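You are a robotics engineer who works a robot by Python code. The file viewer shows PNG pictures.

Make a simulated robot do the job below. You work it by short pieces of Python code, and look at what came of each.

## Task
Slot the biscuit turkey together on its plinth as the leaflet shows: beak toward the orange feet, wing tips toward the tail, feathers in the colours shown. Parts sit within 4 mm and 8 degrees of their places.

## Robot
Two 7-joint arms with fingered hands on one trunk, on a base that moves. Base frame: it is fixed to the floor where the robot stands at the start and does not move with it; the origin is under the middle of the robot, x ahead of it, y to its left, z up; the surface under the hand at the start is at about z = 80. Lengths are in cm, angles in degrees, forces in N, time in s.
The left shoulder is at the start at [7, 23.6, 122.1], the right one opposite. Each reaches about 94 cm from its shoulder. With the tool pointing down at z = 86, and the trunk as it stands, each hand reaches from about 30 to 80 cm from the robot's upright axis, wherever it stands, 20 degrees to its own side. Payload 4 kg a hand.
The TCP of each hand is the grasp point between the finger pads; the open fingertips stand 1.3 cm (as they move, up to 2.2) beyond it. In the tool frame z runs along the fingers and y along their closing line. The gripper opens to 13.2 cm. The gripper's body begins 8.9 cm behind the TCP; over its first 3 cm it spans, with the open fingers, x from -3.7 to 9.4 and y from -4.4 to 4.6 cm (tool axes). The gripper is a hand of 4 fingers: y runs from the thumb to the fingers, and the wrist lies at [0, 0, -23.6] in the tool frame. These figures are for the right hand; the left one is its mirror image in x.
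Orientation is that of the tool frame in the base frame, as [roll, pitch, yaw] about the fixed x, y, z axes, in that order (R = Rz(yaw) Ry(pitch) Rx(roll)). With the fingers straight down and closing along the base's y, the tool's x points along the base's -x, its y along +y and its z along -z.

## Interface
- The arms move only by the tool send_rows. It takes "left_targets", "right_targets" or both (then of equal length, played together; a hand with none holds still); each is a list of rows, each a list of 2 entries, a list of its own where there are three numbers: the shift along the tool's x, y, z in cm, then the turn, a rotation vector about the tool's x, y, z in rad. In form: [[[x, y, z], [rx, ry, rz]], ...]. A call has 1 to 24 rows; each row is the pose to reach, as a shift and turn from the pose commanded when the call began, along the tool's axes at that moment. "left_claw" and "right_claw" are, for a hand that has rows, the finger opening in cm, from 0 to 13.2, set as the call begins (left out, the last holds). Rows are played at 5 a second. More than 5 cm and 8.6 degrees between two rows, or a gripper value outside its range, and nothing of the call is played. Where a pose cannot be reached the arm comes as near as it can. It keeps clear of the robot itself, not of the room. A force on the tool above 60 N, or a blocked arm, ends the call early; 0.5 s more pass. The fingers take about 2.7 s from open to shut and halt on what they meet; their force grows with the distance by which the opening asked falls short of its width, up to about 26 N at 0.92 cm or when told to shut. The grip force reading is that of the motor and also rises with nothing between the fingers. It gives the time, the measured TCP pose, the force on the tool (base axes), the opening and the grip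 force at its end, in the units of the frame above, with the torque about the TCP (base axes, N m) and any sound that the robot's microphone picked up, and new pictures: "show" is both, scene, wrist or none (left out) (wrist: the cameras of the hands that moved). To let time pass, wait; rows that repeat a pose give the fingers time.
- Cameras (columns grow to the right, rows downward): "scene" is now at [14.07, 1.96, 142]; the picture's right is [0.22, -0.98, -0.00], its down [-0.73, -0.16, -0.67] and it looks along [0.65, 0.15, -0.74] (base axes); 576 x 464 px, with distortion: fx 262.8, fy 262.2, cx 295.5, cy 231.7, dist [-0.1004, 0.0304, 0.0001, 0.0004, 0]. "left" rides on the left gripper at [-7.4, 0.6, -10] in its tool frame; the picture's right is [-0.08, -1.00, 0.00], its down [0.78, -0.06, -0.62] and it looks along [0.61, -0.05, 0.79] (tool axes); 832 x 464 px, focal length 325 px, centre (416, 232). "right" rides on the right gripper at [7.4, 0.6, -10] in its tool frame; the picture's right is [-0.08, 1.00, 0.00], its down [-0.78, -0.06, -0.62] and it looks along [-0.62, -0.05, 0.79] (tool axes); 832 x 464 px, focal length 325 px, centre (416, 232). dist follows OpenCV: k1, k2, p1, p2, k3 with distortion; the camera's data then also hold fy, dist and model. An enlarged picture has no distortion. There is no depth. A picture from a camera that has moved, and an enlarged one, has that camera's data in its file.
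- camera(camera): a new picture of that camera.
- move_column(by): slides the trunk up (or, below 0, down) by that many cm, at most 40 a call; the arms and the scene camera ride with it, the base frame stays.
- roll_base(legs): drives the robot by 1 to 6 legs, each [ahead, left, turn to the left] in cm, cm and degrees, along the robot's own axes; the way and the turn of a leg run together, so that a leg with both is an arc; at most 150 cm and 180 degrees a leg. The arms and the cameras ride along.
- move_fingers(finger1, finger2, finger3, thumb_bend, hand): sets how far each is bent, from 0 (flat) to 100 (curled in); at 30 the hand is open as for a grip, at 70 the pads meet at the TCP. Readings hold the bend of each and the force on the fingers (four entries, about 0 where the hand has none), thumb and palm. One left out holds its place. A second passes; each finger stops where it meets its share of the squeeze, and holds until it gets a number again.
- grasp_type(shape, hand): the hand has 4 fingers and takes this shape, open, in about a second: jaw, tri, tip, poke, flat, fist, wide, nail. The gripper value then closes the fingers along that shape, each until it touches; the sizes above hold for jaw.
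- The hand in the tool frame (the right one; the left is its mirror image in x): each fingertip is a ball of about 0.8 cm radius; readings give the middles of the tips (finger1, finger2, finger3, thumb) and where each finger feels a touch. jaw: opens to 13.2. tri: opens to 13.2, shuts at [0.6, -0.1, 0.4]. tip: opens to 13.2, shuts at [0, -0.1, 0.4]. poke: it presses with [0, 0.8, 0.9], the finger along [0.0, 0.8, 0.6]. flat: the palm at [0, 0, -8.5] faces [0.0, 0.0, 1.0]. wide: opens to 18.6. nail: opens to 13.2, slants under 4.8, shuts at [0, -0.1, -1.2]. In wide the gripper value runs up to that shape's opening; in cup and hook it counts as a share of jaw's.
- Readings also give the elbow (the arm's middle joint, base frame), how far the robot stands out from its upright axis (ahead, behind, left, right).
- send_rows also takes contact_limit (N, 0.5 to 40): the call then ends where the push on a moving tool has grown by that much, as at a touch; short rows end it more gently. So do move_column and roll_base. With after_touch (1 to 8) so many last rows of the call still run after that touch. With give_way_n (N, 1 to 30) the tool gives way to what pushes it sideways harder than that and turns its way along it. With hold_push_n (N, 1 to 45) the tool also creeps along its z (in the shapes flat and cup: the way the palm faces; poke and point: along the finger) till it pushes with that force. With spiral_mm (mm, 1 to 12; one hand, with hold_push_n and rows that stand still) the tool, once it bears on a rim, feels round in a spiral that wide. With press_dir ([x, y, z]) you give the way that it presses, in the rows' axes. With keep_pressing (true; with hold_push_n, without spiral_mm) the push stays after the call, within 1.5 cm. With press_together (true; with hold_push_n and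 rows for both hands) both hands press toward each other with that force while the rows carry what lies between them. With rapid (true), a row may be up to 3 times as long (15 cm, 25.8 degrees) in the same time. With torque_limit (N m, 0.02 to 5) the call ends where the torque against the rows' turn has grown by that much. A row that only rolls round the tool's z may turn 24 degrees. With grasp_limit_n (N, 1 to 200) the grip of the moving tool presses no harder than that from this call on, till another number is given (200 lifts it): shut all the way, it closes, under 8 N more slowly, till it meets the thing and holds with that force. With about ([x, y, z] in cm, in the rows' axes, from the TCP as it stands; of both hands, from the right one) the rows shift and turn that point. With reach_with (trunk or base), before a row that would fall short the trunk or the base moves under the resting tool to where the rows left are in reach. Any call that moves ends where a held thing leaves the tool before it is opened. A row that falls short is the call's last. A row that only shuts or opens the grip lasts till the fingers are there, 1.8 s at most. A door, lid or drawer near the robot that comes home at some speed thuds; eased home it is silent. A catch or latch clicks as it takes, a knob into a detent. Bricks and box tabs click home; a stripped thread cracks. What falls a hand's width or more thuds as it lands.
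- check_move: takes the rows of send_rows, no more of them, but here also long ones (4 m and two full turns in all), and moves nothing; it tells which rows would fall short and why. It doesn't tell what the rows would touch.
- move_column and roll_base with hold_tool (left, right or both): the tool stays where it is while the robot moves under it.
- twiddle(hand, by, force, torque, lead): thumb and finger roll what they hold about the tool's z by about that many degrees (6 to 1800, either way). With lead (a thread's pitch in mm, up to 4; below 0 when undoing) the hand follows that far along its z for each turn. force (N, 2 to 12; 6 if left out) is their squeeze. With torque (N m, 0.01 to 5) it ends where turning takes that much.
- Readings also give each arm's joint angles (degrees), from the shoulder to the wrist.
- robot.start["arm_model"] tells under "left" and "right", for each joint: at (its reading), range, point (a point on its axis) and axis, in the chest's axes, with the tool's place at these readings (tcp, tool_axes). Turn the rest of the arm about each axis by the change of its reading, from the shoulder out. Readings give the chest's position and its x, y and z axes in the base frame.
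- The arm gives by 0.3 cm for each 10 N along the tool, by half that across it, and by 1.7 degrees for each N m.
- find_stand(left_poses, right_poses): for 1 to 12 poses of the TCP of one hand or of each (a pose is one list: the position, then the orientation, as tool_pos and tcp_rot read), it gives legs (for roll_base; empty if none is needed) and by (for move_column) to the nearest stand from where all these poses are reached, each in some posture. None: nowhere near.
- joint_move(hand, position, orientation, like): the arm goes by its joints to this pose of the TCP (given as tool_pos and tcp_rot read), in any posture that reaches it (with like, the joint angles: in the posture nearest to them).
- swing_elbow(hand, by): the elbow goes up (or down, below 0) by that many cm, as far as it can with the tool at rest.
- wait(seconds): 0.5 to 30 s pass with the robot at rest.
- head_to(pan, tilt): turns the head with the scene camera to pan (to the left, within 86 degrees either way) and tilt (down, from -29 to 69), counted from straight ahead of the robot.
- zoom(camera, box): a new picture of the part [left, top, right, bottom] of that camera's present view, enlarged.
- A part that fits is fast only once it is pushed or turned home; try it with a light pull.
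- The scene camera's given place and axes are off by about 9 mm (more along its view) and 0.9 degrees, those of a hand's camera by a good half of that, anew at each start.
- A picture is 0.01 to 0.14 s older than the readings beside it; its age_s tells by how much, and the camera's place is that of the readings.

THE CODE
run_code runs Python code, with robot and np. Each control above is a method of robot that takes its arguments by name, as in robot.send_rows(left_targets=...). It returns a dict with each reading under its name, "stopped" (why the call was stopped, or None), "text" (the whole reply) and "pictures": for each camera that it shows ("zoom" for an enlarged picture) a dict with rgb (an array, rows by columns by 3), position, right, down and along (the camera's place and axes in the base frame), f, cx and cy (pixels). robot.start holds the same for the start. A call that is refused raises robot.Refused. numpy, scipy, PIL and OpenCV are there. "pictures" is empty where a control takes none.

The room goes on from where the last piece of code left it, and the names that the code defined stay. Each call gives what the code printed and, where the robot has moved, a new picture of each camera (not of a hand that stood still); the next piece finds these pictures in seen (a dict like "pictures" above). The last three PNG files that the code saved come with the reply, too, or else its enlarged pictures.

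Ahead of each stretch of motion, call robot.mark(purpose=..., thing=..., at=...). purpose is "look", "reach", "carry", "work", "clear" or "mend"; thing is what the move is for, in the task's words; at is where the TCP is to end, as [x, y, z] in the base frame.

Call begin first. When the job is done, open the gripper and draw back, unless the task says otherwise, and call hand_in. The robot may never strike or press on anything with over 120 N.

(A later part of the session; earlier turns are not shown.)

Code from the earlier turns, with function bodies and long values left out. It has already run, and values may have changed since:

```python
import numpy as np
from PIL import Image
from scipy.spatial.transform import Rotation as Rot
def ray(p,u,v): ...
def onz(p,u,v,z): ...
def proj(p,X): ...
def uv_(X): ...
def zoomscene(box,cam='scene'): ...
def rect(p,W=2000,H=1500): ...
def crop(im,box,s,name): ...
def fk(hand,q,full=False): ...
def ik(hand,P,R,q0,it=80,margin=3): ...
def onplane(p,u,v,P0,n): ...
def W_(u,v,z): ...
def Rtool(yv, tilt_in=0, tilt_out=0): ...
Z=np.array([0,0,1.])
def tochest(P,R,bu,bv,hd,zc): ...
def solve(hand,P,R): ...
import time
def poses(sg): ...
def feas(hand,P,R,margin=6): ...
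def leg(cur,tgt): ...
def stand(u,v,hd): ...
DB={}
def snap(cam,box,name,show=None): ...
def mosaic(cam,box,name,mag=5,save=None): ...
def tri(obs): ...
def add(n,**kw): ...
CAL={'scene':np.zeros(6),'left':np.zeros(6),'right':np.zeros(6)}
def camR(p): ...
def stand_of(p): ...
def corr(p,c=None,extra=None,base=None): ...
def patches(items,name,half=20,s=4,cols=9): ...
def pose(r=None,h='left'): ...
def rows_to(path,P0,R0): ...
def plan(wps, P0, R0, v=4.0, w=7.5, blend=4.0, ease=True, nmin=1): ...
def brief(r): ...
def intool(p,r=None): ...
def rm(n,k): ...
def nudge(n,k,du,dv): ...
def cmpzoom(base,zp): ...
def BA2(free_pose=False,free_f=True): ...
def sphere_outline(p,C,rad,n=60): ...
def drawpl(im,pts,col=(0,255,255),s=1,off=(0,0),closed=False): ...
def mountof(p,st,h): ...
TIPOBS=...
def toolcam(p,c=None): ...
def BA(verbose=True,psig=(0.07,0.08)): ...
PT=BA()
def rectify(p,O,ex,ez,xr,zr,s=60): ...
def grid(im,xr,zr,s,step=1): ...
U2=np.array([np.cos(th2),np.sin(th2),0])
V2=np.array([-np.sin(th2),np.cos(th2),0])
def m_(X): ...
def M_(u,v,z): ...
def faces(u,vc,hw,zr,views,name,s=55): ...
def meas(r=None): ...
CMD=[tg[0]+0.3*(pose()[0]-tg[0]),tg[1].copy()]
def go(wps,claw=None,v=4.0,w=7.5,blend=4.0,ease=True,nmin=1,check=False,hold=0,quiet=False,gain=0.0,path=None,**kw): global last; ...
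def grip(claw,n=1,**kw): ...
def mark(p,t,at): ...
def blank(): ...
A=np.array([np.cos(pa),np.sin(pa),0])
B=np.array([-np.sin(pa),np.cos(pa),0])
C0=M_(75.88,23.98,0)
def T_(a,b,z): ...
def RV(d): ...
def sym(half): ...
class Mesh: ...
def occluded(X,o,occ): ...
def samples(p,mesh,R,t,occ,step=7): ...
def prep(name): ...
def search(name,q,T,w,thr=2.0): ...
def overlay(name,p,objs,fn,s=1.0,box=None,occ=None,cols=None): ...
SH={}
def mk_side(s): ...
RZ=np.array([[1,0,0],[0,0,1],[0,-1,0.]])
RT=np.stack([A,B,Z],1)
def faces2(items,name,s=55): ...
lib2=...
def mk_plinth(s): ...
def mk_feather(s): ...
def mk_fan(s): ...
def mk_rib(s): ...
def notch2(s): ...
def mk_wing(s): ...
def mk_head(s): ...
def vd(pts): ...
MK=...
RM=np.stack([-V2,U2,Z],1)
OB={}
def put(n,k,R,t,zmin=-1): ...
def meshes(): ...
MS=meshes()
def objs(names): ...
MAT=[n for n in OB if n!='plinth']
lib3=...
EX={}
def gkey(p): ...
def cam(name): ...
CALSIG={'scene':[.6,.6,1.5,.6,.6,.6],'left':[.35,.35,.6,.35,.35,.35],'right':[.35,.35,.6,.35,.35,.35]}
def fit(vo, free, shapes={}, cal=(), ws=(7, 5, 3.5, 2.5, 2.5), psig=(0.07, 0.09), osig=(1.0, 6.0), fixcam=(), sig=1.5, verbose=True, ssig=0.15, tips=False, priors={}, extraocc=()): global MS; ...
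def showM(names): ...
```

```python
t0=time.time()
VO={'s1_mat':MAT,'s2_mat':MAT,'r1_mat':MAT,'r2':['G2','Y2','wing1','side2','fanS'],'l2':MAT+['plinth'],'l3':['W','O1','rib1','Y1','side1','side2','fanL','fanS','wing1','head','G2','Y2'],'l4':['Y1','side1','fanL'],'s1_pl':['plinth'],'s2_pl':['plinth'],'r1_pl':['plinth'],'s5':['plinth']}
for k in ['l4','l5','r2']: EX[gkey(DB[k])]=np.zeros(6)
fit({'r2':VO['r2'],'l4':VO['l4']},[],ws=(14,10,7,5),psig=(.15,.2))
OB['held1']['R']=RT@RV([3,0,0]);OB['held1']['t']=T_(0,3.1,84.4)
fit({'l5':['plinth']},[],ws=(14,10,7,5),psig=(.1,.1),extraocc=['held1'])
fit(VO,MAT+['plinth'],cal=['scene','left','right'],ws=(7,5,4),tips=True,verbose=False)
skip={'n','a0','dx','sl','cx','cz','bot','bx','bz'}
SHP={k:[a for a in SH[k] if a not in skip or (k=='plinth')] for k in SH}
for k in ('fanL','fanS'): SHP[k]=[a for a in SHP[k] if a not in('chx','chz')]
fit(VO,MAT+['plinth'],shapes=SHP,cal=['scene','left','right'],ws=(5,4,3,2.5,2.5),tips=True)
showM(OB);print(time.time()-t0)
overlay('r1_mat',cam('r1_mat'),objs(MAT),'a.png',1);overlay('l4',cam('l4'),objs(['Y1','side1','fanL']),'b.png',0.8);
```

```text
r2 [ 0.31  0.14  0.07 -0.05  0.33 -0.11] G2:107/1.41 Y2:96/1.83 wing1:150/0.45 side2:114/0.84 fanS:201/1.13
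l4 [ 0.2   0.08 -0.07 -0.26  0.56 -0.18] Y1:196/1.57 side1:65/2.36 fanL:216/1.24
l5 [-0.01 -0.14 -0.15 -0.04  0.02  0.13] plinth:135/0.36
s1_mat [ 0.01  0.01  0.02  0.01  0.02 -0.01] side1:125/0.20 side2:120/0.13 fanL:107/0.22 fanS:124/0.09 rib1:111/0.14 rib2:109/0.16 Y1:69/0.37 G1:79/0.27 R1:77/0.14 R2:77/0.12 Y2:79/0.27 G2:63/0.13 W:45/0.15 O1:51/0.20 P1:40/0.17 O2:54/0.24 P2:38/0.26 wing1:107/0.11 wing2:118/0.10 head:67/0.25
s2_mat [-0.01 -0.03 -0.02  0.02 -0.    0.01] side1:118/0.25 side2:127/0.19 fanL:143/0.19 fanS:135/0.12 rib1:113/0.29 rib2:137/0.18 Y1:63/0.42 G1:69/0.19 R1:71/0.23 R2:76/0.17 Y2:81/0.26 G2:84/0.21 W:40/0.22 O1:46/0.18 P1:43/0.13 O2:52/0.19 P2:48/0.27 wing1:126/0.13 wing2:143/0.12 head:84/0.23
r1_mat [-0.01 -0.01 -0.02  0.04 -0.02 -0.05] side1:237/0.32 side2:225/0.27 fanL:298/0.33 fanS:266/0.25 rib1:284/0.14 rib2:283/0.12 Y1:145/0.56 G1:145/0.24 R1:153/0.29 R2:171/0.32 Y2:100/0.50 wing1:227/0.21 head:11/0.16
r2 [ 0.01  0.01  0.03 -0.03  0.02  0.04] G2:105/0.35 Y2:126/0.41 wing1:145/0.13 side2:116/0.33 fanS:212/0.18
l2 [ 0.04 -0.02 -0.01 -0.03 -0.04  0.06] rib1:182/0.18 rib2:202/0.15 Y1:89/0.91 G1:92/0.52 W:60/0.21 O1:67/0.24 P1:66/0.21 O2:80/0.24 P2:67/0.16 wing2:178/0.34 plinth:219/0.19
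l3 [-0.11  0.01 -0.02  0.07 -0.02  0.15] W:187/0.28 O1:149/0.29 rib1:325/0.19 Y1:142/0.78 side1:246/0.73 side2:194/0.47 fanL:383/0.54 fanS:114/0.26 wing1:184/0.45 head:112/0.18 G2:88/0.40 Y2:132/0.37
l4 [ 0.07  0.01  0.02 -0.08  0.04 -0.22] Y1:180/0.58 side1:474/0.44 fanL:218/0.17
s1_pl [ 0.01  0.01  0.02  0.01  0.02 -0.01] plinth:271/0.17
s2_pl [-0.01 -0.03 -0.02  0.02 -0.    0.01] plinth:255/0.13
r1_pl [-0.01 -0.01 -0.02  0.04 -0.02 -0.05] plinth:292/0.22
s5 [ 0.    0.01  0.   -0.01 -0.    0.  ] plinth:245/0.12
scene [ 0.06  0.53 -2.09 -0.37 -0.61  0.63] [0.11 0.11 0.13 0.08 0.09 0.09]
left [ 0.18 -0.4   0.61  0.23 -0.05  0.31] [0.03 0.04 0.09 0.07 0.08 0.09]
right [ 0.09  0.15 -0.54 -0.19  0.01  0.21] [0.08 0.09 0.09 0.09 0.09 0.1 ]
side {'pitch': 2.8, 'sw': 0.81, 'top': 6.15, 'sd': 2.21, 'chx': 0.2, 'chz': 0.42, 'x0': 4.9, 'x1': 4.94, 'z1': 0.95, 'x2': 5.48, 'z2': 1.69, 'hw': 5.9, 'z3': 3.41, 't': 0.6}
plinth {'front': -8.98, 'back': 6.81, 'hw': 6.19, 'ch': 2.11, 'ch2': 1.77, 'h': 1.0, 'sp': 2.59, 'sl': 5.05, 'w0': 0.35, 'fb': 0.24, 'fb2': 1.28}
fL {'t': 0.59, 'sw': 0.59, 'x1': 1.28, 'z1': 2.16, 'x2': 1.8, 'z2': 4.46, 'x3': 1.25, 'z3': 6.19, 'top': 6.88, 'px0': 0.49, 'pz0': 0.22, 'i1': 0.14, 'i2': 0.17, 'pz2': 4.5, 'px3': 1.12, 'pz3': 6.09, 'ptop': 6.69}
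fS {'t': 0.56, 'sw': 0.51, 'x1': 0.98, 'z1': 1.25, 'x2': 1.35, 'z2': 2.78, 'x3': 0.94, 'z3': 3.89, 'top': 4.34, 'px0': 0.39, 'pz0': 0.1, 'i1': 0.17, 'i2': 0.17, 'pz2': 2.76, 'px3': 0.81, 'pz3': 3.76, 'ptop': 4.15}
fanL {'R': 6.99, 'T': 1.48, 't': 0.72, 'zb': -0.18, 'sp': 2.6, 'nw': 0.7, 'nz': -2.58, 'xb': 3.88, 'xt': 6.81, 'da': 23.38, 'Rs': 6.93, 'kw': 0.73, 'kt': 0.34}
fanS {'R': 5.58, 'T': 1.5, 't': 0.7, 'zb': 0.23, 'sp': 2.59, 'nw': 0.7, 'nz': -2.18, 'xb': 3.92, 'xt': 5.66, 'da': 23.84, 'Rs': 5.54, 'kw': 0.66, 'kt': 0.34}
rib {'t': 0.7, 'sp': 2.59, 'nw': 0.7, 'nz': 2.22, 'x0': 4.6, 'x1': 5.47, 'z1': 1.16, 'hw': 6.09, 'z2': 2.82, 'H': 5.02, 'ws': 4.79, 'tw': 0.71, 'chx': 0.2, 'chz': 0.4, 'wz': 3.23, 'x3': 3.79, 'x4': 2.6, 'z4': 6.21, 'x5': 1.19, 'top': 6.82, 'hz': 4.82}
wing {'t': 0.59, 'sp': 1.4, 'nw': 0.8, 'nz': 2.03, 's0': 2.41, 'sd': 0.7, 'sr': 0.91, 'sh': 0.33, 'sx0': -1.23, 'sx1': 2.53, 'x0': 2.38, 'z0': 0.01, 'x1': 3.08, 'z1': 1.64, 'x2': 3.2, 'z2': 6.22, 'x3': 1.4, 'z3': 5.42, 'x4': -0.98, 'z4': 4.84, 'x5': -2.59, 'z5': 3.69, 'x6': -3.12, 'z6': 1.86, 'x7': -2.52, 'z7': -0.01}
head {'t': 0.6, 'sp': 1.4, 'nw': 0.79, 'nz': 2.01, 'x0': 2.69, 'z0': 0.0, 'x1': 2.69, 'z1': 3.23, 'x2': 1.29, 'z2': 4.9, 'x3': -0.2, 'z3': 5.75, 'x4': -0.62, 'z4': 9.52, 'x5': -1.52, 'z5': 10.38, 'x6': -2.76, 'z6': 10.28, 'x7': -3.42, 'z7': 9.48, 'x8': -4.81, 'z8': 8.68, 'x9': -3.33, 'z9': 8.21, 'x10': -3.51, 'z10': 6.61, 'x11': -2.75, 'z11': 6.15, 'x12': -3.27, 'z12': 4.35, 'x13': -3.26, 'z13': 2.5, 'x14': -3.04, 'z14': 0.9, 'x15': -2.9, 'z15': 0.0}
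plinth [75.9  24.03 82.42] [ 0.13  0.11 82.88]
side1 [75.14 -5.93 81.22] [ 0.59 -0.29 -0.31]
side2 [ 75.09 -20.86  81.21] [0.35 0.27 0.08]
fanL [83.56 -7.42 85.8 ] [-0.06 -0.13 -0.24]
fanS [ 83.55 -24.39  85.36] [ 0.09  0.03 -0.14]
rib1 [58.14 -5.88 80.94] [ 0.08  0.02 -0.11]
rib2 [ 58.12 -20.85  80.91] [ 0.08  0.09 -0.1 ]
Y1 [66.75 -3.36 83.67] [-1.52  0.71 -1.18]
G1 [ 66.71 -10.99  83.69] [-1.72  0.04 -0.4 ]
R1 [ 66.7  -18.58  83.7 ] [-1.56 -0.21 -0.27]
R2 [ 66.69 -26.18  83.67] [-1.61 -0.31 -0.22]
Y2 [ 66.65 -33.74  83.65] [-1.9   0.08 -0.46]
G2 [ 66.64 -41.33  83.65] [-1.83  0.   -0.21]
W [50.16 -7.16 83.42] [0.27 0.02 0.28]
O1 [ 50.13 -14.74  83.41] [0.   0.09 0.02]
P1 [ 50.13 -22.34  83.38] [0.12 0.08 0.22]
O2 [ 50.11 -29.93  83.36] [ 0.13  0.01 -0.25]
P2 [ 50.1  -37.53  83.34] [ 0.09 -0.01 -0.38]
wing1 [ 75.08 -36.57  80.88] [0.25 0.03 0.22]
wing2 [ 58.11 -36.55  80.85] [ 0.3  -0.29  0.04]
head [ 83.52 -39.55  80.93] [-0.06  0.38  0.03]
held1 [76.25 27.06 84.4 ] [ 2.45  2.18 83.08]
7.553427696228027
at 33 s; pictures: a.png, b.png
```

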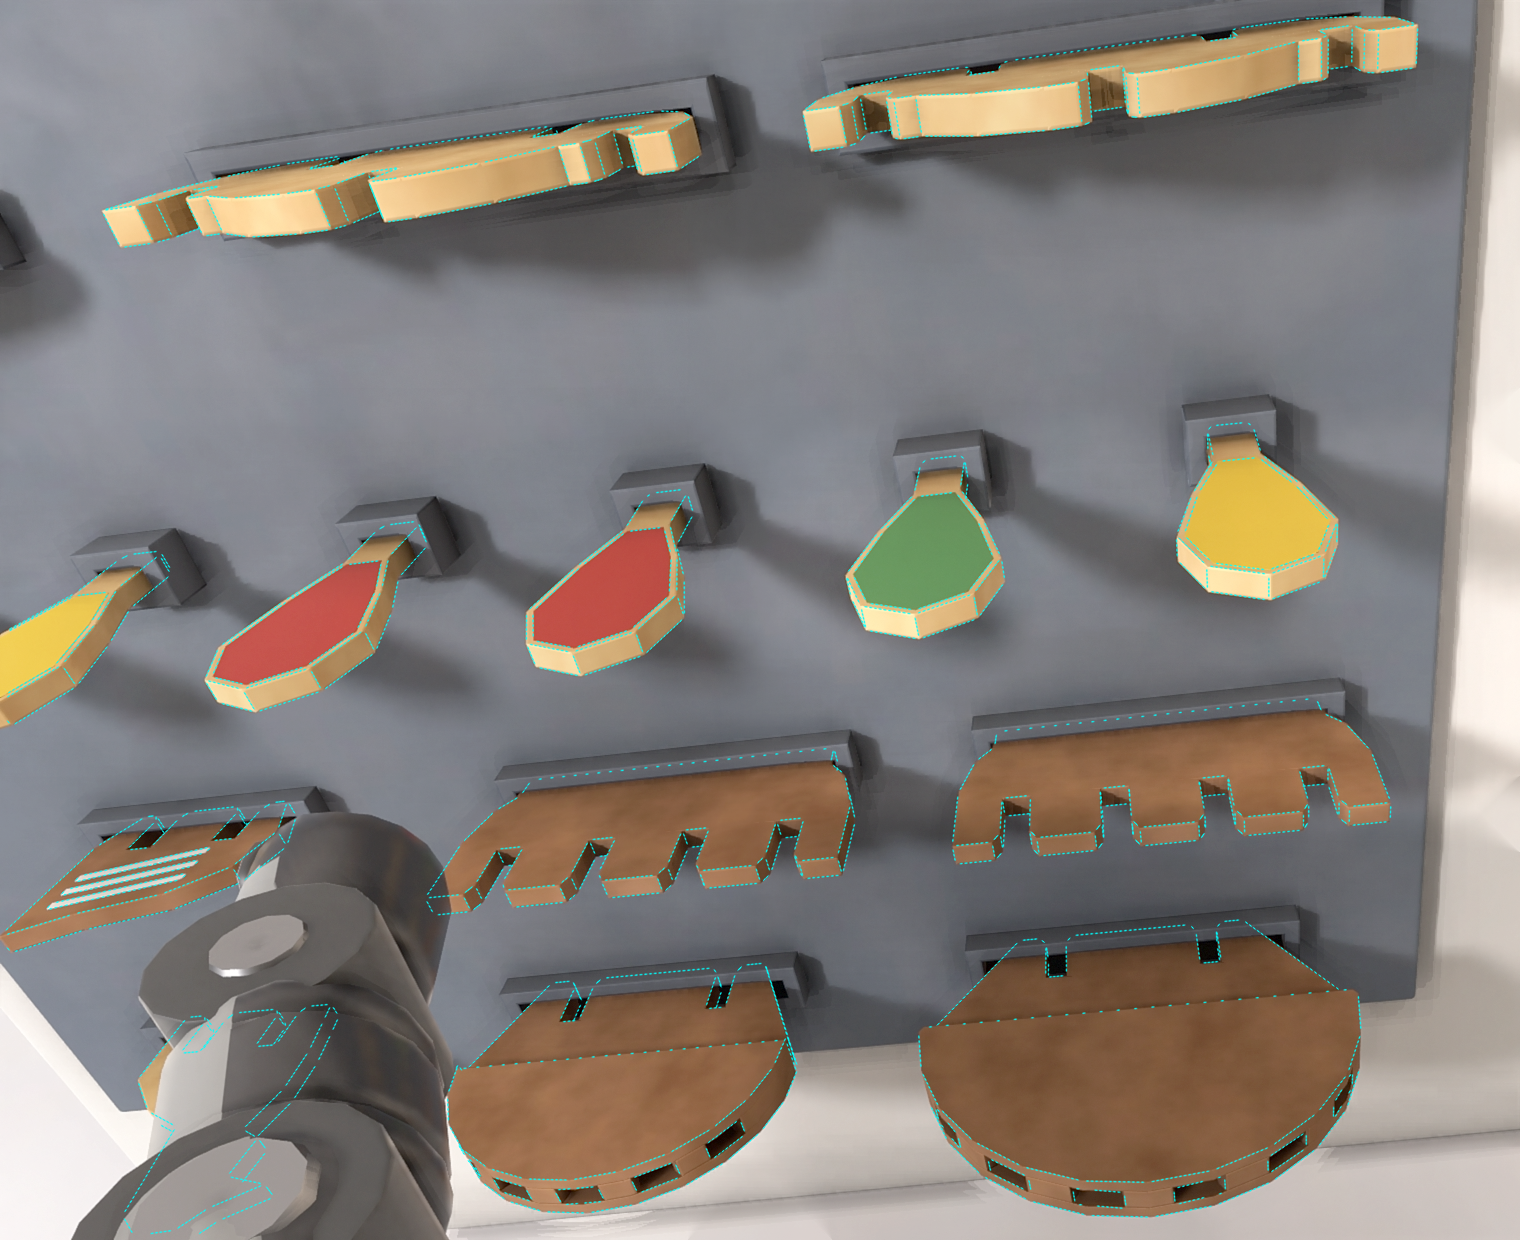

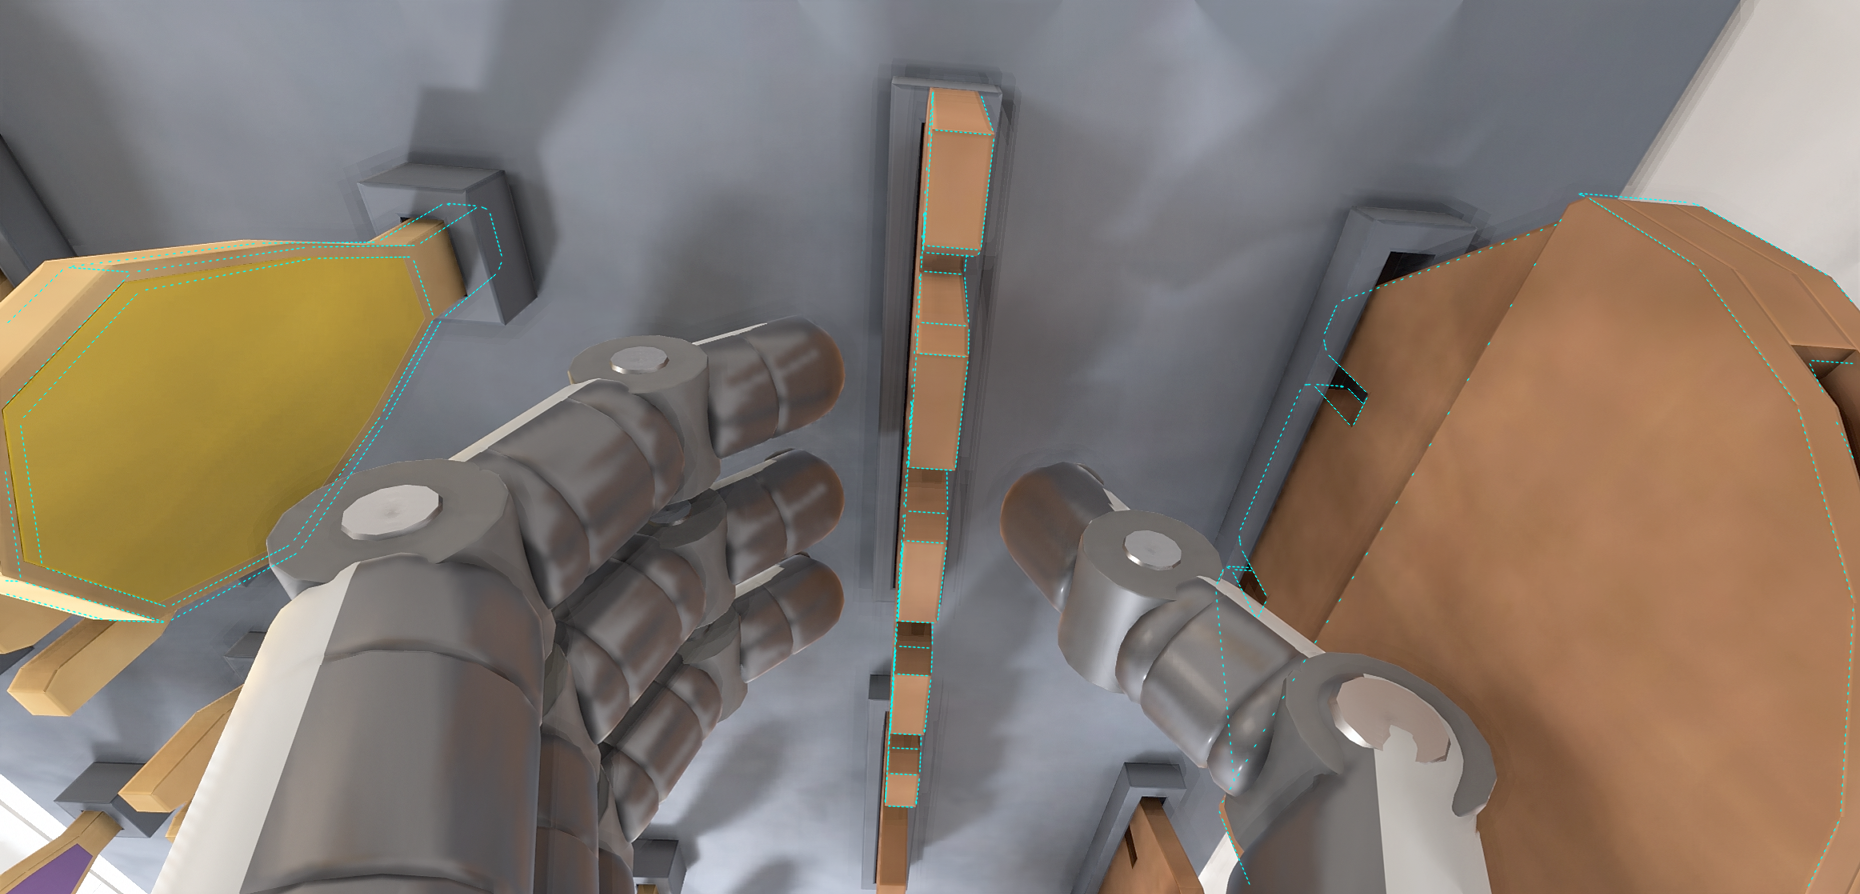

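```python
for n in ['Y1','G1','R1','R2','Y2','G2']:
    OB[n]['t']=M_(66.88,m_(OB[n]['t'])[1],83.75);OB[n]['R']=RM.copy()
OB['Y1']['t']=M_(66.88,-3.39,83.75)
SH['fL']=dict(t=.6,sw=.6,cx=.15,cz=.3,sl=2.4,x1=1.3,z1=2.1,x2=1.8,z2=4.55,x3=1.25,z3=6.3,top=7.0,px0=.48,pz0=.1,i1=.17,i2=.17,pz2=4.53,px3=1.1,pz3=6.15,ptop=6.8);MS=meshes()
overlay('l4',cam('l4'),objs(['Y1']),'a.png',1.2,[0,180,720,820]);overlay('l3',cam('l3'),objs(['Y1']),'b.png',3,[790,90,1030,350]);overlay('r1_mat',cam('r1_mat'),objs(['Y1','G1']),'c.png',2,[820,390,1360,660]);
```

```text
at 33 s; pictures: a.png, b.png, c.png
```

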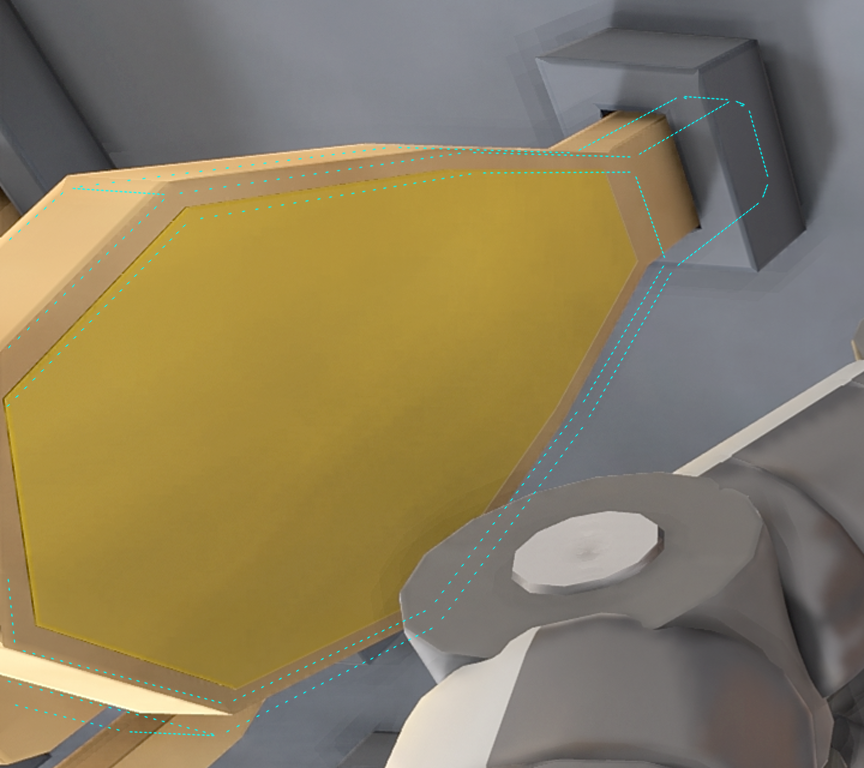

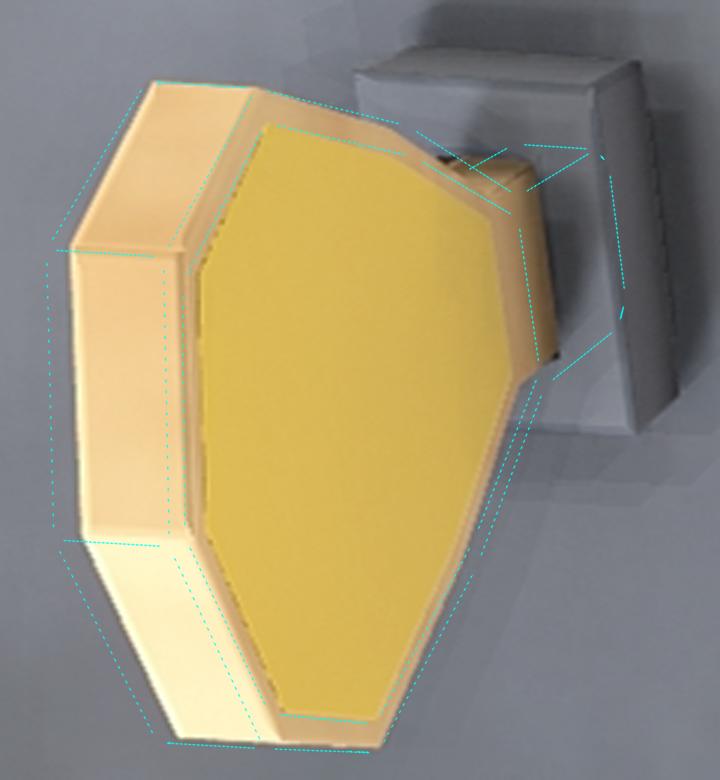

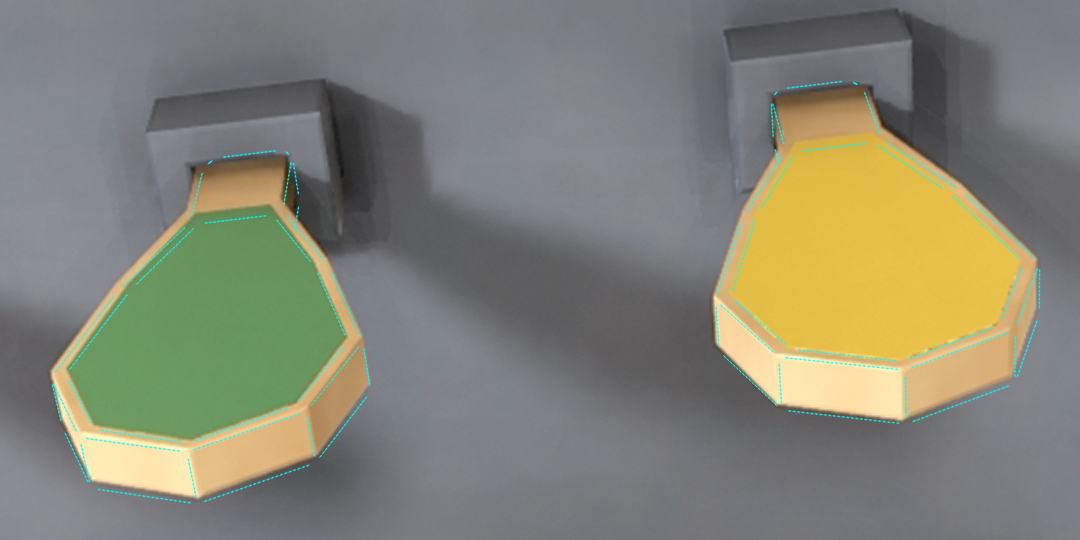

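```python
c4=cam('l4');c3=cam('l3')
for a,b in [((186,207),(266,124)),((4,400),(203,272)),((36,626),(207,535)),((236,688),(280,712)),((637,263),(511,378)),((608,175),(487,217))]:
    X,e=tri([(c4,a[0]/1.2,a[1]/1.2+180),(c3,b[0]/3+790,b[1]/3+90)]);print(m_(X),e)
```

```text
[67.16 -1.75 88.21] [0.04 0.04]
[67.28 -2.22 89.84] [0.03 0.03]
[67.24 -3.38 90.42] [0.04 0.04]
[67.19 -4.5  89.77] [0.03 0.03]
[67.02 -3.87 84.02] [0.04 0.04]
[67.04 -2.89 84.04] [0. 0.]
at 33 s; pictures: none, as the robot has not moved
```

```python
def mk_feather(s):
    m=Mesh();t=s['t']/2
    h=[(s['sw']-s['cx'],-s['sl']),(s['sw'],-s['sl']+s['cz']),(s['sw'],0),(s['x1'],s['z1']),(s['x2'],s['z2']),(s['x3'],s['z3']),(0,s['top'])]
    m.prism(sym(h),-t,t,cross=20)
    pp_=sym([(s['px0'],s['pz0']),(s['x1']-s['i1'],s['z1']),(s['x2']-s['i2'],s['pz2']),(s['px3'],s['pz3']),(0,s['ptop'])])
    for y in (-t-s['py'],t+s['py']): m.line([(x,y,z) for x,z in pp_],True)
    return m.done()
MK['fL']=MK['fS']=mk_feather;SH['fS']['py']=.02
SH['fL']=dict(t=.59,sw=.6,cx=.15,cz=.3,sl=2.4,x1=1.28,z1=2.1,x2=1.8,z2=4.4,x3=1.26,z3=6.1,top=6.8,px0=.49,pz0=.2,i1=.16,i2=.17,pz2=4.4,px3=1.13,pz3=6.0,ptop=6.6,py=.02);MS=meshes()
for n in ['Y1','G1','R1','R2','Y2','G2']:
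    OB[n]['t']=M_(66.71,m_(OB[n]['t'])[1],83.82);OB[n]['R']=RM@RV([-1.9,0,0])
OB['Y1']['t']=M_(66.71,-3.38,83.82)
SHP['fL']=[a for a in SH['fL'] if a not in skip];SHP['fS']=[a for a in SH['fS'] if a not in skip]
fit({v:[o for o in VO[v] if OB[o]['k']=='fL'] for v in VO},['Y1','G1','R1','R2','Y2','G2'],shapes={'fL':SHP['fL']},fixcam=list(VO),ws=(6,5,4,3),verbose=False)
VO['l5']=['plinth']
fit(VO,MAT+['plinth'],shapes=SHP,cal=['scene','left','right'],ws=(5,4,3,2.5,2.5),tips=True,extraocc=['held1'])
showM(OB)
fit({'l5':['plinth','held1'],'s5':['plinth','held1']},['held1'],ws=(25,18,12,8,5,3),shapes={'side':['x0','x1']})
overlay('l5',cam('l5'),objs(['plinth','held1']),'a.png',0.9);overlay('s5',cam('s5'),objs(['plinth','held1']),'b.png',4,[120,140,420,380]);overlay('l4',cam('l4'),objs(['Y1','side1','fanL']),'c.png',0.7);
```

```text
s1_mat [ 0.    0.01  0.02  0.01  0.02 -0.01] side1:124/0.13 side2:116/0.12 fanL:106/0.13 fanS:124/0.09 rib1:114/0.14 rib2:108/0.15 Y1:72/0.22 G1:77/0.20 R1:79/0.13 R2:80/0.13 Y2:81/0.18 G2:64/0.10 W:45/0.17 O1:51/0.24 P1:40/0.21 O2:53/0.24 P2:38/0.26 wing1:109/0.12 wing2:119/0.09 head:69/0.24
s2_mat [-0.01 -0.03 -0.02  0.01 -0.    0.01] side1:118/0.21 side2:125/0.16 fanL:143/0.13 fanS:132/0.11 rib1:112/0.28 rib2:137/0.19 Y1:67/0.17 G1:72/0.14 R1:74/0.10 R2:81/0.10 Y2:78/0.19 G2:83/0.13 W:41/0.21 O1:46/0.24 P1:45/0.14 O2:51/0.15 P2:48/0.27 wing1:125/0.12 wing2:144/0.09 head:84/0.23
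r1_mat [-0.    0.   -0.02  0.02 -0.03 -0.07] side1:234/0.20 side2:227/0.23 fanL:299/0.19 fanS:272/0.23 rib1:283/0.14 rib2:284/0.13 Y1:150/0.28 G1:145/0.14 R1:158/0.16 R2:170/0.18 Y2:101/0.34 wing1:232/0.19 head:12/0.10
r2 [ 0.    0.    0.03 -0.    0.02  0.06] G2:105/0.20 Y2:126/0.30 wing1:147/0.14 side2:120/0.27 fanS:216/0.18
l2 [ 0.03  0.01  0.01  0.03  0.01 -0.02] rib1:182/0.19 rib2:202/0.17 Y1:107/0.52 G1:91/0.51 W:60/0.21 O1:67/0.24 P1:66/0.22 O2:80/0.26 P2:67/0.14 wing2:178/0.34 plinth:204/0.18
l3 [-0.09  0.05  0.   -0.    0.03  0.07] W:188/0.25 O1:147/0.27 rib1:327/0.15 Y1:169/0.37 side1:271/0.71 side2:193/0.49 fanL:388/0.30 fanS:115/0.26 wing1:179/0.51 head:111/0.19 G2:82/0.38 Y2:131/0.34
l4 [ 0.07 -0.02  0.01  0.03 -0.05 -0.07] Y1:420/0.20 side1:473/0.34 fanL:224/0.15
s1_pl [ 0.    0.01  0.02  0.01  0.02 -0.01] plinth:268/0.17
s2_pl [-0.01 -0.03 -0.02  0.01 -0.    0.01] plinth:232/0.11
r1_pl [-0.    0.   -0.02  0.02 -0.03 -0.07] plinth:268/0.24
s5 [ 0.    0.01 -0.   -0.    0.   -0.  ] plinth:237/0.12
l5 [-0.   -0.04 -0.03 -0.02  0.02 -0.  ] plinth:123/0.13
scene [-0.01  0.51 -2.08 -0.38 -0.58  0.62] [0.1  0.11 0.11 0.08 0.09 0.09]
left [ 0.14 -0.39  0.6   0.3   0.08  0.33] [0.03 0.04 0.08 0.06 0.08 0.08]
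right [ 0.13  0.17 -0.55 -0.18 -0.    0.2 ] [0.07 0.09 0.09 0.09 0.09 0.09]
side {'pitch': 2.8, 'sw': 0.82, 'top': 6.16, 'sd': 2.19, 'chx': 0.2, 'chz': 0.4, 'x0': 4.9, 'x1': 4.92, 'z1': 0.95, 'x2': 5.47, 'z2': 1.7, 'hw': 5.89, 'z3': 3.39, 't': 0.6}
plinth {'front': -8.97, 'back': 6.81, 'hw': 6.2, 'ch': 2.11, 'ch2': 1.8, 'h': 1.0, 'sp': 2.6, 'sl': 5.05, 'w0': 0.35, 'fb': 0.25, 'fb2': 1.28}
fL {'t': 0.58, 'sw': 0.6, 'x1': 1.3, 'z1': 2.15, 'x2': 1.8, 'z2': 4.42, 'x3': 1.26, 'z3': 6.09, 'top': 6.79, 'px0': 0.49, 'pz0': 0.17, 'i1': 0.16, 'i2': 0.17, 'pz2': 4.4, 'px3': 1.12, 'pz3': 5.98, 'ptop': 6.6, 'py': 0.01}
fS {'t': 0.56, 'sw': 0.51, 'x1': 0.98, 'z1': 1.28, 'x2': 1.35, 'z2': 2.8, 'x3': 0.94, 'z3': 3.91, 'top': 4.36, 'px0': 0.39, 'pz0': 0.13, 'i1': 0.17, 'i2': 0.17, 'pz2': 2.78, 'px3': 0.81, 'pz3': 3.79, 'ptop': 4.18, 'py': 0.01}
fanL {'R': 6.98, 'T': 1.5, 't': 0.71, 'zb': -0.18, 'sp': 2.59, 'nw': 0.7, 'nz': -2.59, 'xb': 3.94, 'xt': 6.85, 'da': 23.77, 'Rs': 6.93, 'kw': 0.74, 'kt': 0.34}
fanS {'R': 5.58, 'T': 1.5, 't': 0.7, 'zb': 0.23, 'sp': 2.59, 'nw': 0.7, 'nz': -2.18, 'xb': 3.91, 'xt': 5.66, 'da': 23.9, 'Rs': 5.54, 'kw': 0.67, 'kt': 0.34}
rib {'t': 0.7, 'sp': 2.59, 'nw': 0.7, 'nz': 2.22, 'x0': 4.6, 'x1': 5.47, 'z1': 1.16, 'hw': 6.09, 'z2': 2.83, 'H': 5.02, 'ws': 4.79, 'tw': 0.71, 'chx': 0.2, 'chz': 0.4, 'wz': 3.23, 'x3': 3.79, 'x4': 2.6, 'z4': 6.21, 'x5': 1.19, 'top': 6.82, 'hz': 4.82}
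wing {'t': 0.59, 'sp': 1.4, 'nw': 0.8, 'nz': 2.03, 's0': 2.41, 'sd': 0.7, 'sr': 0.91, 'sh': 0.33, 'sx0': -1.23, 'sx1': 2.54, 'x0': 2.36, 'z0': 0.02, 'x1': 3.08, 'z1': 1.66, 'x2': 3.2, 'z2': 6.21, 'x3': 1.41, 'z3': 5.42, 'x4': -0.99, 'z4': 4.83, 'x5': -2.59, 'z5': 3.69, 'x6': -3.11, 'z6': 1.85, 'x7': -2.52, 'z7': -0.0}
head {'t': 0.6, 'sp': 1.4, 'nw': 0.79, 'nz': 2.02, 'x0': 2.69, 'z0': 0.0, 'x1': 2.68, 'z1': 3.23, 'x2': 1.31, 'z2': 4.89, 'x3': -0.2, 'z3': 5.76, 'x4': -0.61, 'z4': 9.52, 'x5': -1.51, 'z5': 10.39, 'x6': -2.76, 'z6': 10.29, 'x7': -3.44, 'z7': 9.47, 'x8': -4.81, 'z8': 8.69, 'x9': -3.3, 'z9': 8.2, 'x10': -3.51, 'z10': 6.61, 'x11': -2.75, 'z11': 6.18, 'x12': -3.27, 'z12': 4.29, 'x13': -3.27, 'z13': 2.51, 'x14': -3.03, 'z14': 0.9, 'x15': -2.9, 'z15': 0.0}
plinth [75.9  24.04 82.43] [ 0.06  0.02 82.84]
side1 [75.13 -5.88 81.24] [ 0.38  0.04 -0.1 ]
side2 [ 75.08 -20.83  81.24] [0.3  0.2  0.05]
fanL [83.58 -7.4  85.81] [ 0.05  0.01 -0.13]
fanS [ 83.54 -24.36  85.4 ] [ 0.06  0.01 -0.13]
rib1 [58.14 -5.85 80.97] [ 0.07  0.03 -0.12]
rib2 [ 58.12 -20.82  80.94] [ 0.06  0.05 -0.11]
Y1 [66.71 -3.37 83.8 ] [-1.88  0.06 -0.21]
G1 [ 66.7  -10.95  83.8 ] [-1.89  0.05 -0.35]
R1 [ 66.68 -18.54  83.8 ] [-1.85 -0.01 -0.2 ]
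R2 [ 66.67 -26.13  83.78] [-1.85  0.02 -0.17]
Y2 [ 66.65 -33.71  83.77] [-1.93  0.09 -0.4 ]
G2 [ 66.63 -41.3   83.76] [-1.98 -0.   -0.19]
W [50.16 -7.13 83.42] [0.24 0.02 0.28]
O1 [ 50.14 -14.71  83.41] [0.01 0.03 0.11]
P1 [ 50.13 -22.31  83.4 ] [0.1  0.01 0.18]
O2 [ 50.11 -29.9   83.38] [ 0.13 -0.04 -0.27]
P2 [ 50.1  -37.49  83.37] [ 0.08 -0.08 -0.43]
wing1 [ 75.07 -36.54  80.92] [ 0.16 -0.01  0.19]
wing2 [ 58.11 -36.52  80.9 ] [ 0.3  -0.31  0.03]
head [ 83.51 -39.53  80.96] [-0.02  0.3  -0.01]
held1 [76.25 27.06 84.4 ] [ 2.45  2.18 83.08]
l5 [ 0.   -0.05 -0.03  0.02  0.05 -0.  ] plinth:138/0.18 held1:625/0.36
s5 [-0.01  0.02  0.01 -0.01 -0.01  0.01] plinth:239/0.13 held1:76/0.26
side {'x0': 4.91, 'x1': 4.98}
at 33 s; pictures: a.png, b.png, c.png
```

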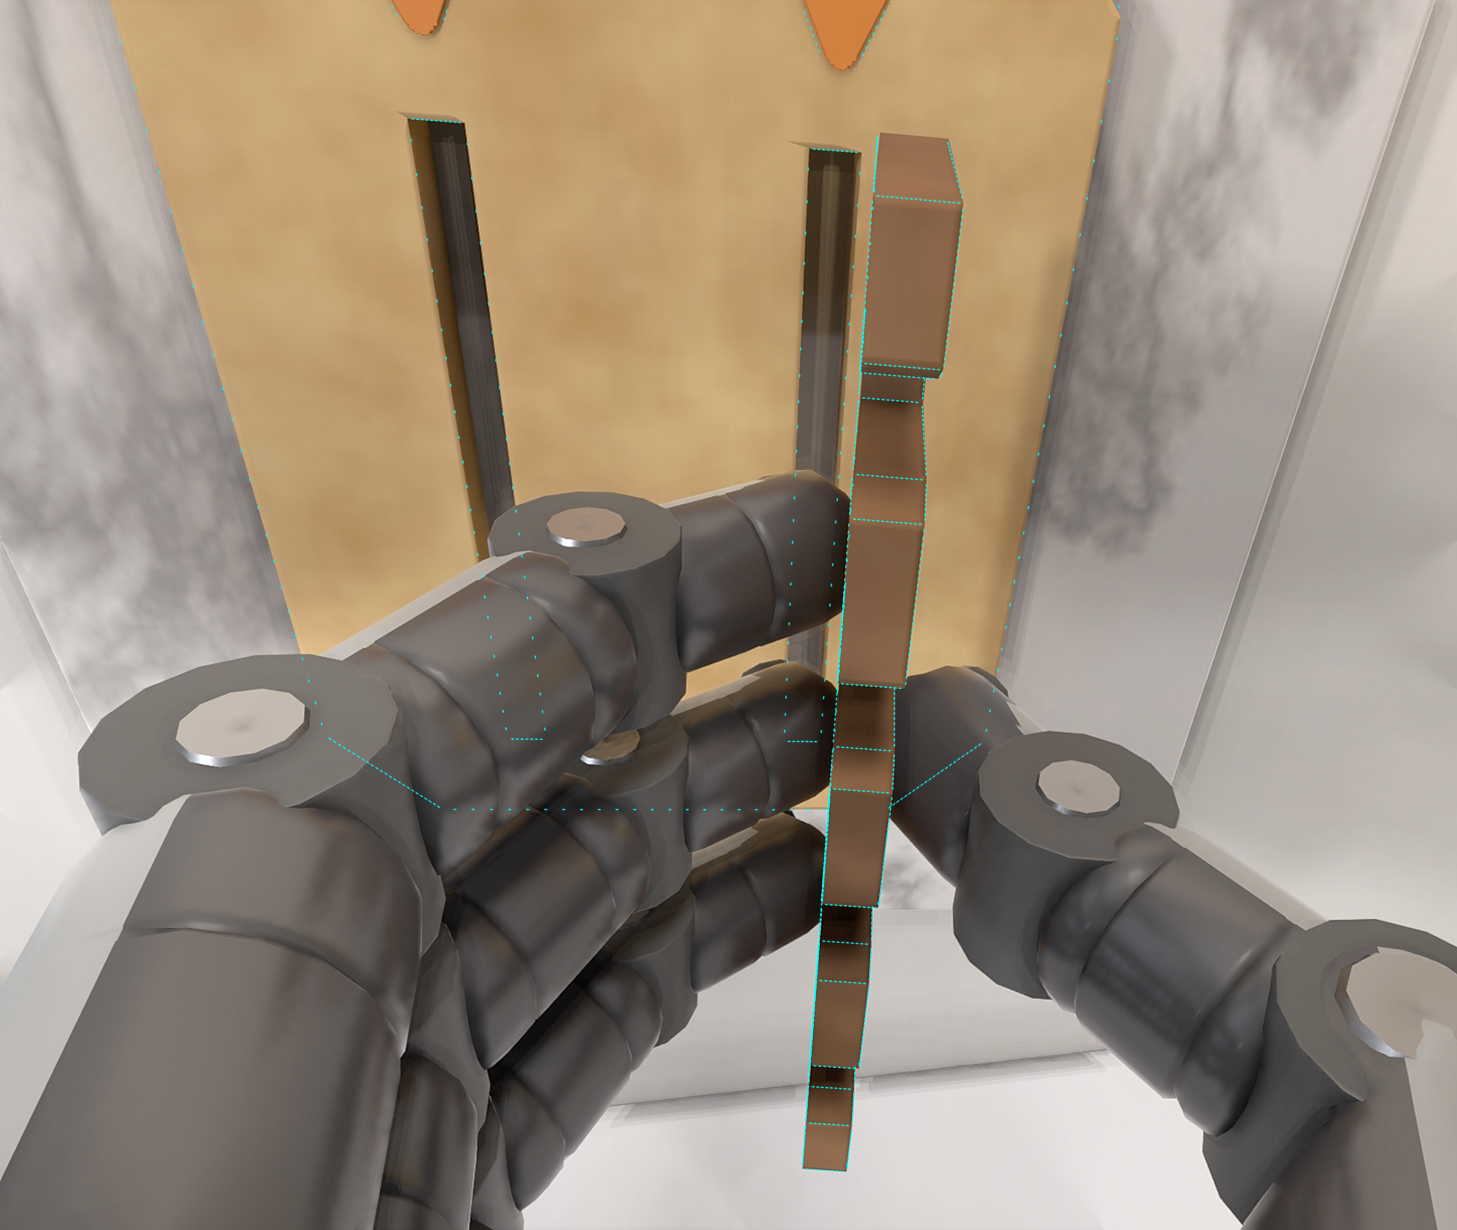

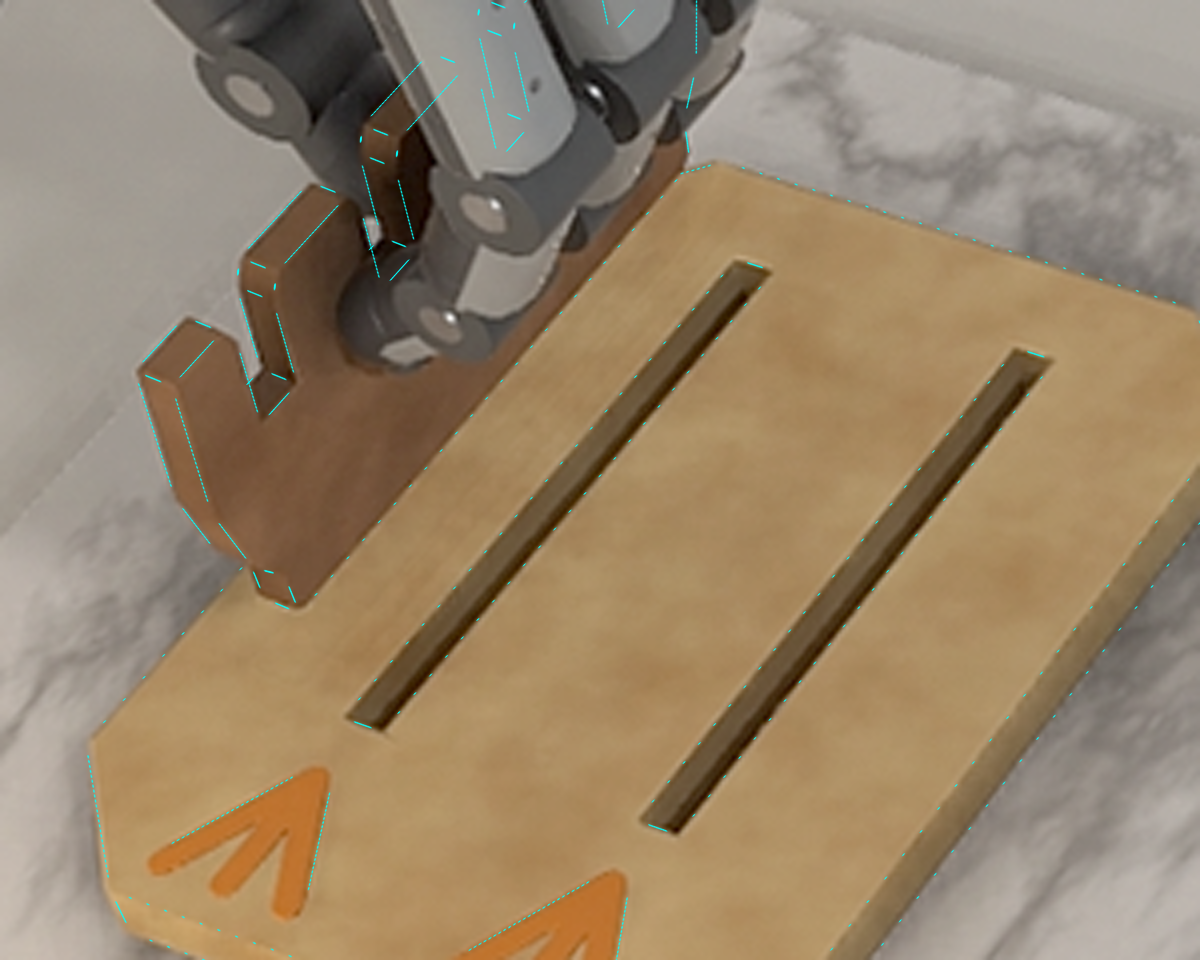

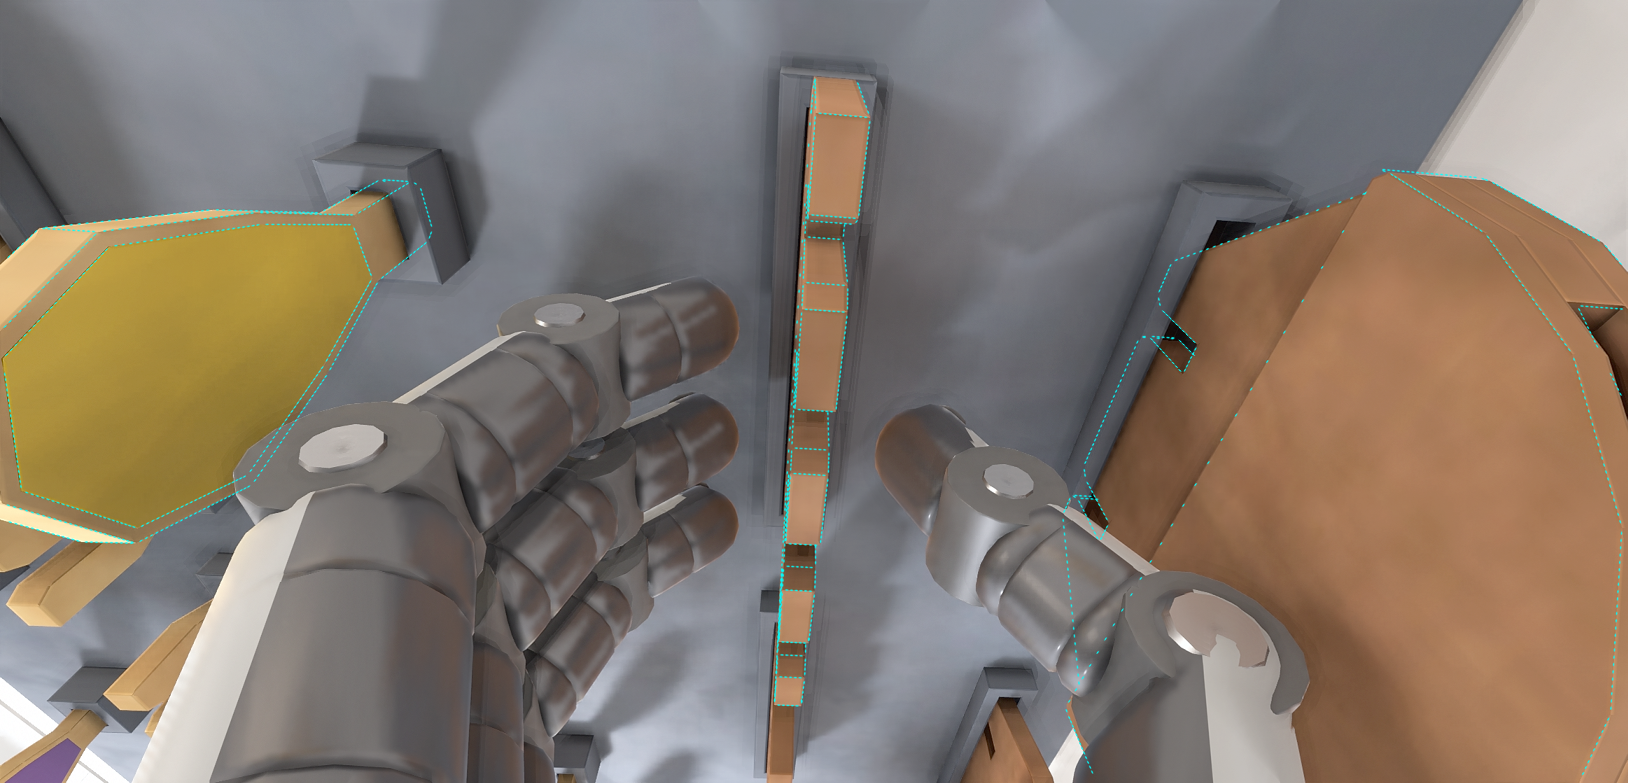

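```python
ms=[mountof(DB[k],DB[k]['state'],'left') for k in ['l2','l3','l4','l5']]+[mountof(robot.start['pictures']['left'],robot.start,'left')]
print(np.array([m[0] for m in ms]))
MOUNT_T=np.mean([m[0] for m in ms],0);MOUNT_R=Rot.from_matrix([m[1] for m in ms]).mean().as_matrix();print(MOUNT_T)
def toolof(view):
    p=cam(view);Rc=np.stack([p['right'],p['down'],p['along']],1);c=CAL['left']
    R=Rc@(MOUNT_R@RV(c[3:])).T;return p['position']-R@(MOUNT_T+MOUNT_R@c[:3]),R
def PF(): return OB['plinth']['R'],OB['plinth']['t']
def inP(n):
    R,t=PF();return R.T@(OB[n]['t']-t),R.T@OB[n]['R']
def rel(n,tp,Rp):
    t,R=inP(n);return Rp.T@(t-tp),np.degrees(Rot.from_matrix(Rp.T@R).as_rotvec())
TP=[None,None]
def sync(view,held=None):
    P,R=toolof(view);print('vision tool - CMD',P-CMD[0],np.degrees(Rot.from_matrix(R@CMD[1].T).as_rotvec()),' - reading',P-pose()[0],np.degrees(Rot.from_matrix(R@pose()[1].T).as_rotvec()))
    CMD[:]=[P,R]
    if held:
        TP[:]=[R.T@(OB[held]['t']-P),R.T@OB[held]['R']]
        print('in tool',np.round(TP[0],3),'up',np.round(TP[1][:,2],4),'x',np.round(TP[1][:,0],4))
def hand_for(tp,Rp):
    R,t=PF();Rw=R@Rp;tw=R@np.array(tp,float)+t;Rh=Rw@TP[1].T;return tw-Rh@TP[0],Rh
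I3=np.eye(3)
print(rel('held1',np.array([0,2.6,0]),I3));sync('l5','held1')
h=hand_for([0,2.6,0.3],I3);print(h[0]-CMD[0])
mark('carry','side plate',h[0])
r=go([h],v=1.0,w=2,hold=1)
```

```text
[[ -7.35   0.57  -9.98]
 [ -7.33   0.55 -10.14]
 [ -7.47   0.58 -10.09]
 [ -7.3    0.56 -10.14]
 [ -7.39   0.71 -10.2 ]]
[ -7.37   0.59 -10.11]
(array([-0.16,  0.61,  2.45]), array([ 6.49, -0.  ,  0.25]))
vision tool - CMD [-0.05  0.08  0.13] [-0.07 -0.24  0.02]  - reading [ 0.09 -0.02  0.02] [ 0.01 -0.13 -0.08]
in tool [-0.12 -0.23  4.48] up [ 0.    0.03 -1.  ] x [1. 0. 0.]
[ 0.18 -0.08 -2.11]
t 34.6 stop None P [64.39 48.58 87.09] uv [76.91 24.3  87.09] rot [178.4, -0.1, 10.6] F [1.1, -0.2, -0.3] T [0.0, -0.04, 0.0] w 0.31 gf 17.9 ff [5.4, 5.4, 5.4, 0.1, 16.1, 0.0] 
 q [97.7, 73.9, -125.9, 66.5, -63.8, 14.4, 7.3] chest z 129.94 ["left joints allow a turn about the tool's z of: [180.0, -170.0]"]
 M [76.2  26.44 87.09]  err [-0.1  -0.07 -0.12] [-0.   -0.11  0.18]
at 35 s; pictures: scene, left
```

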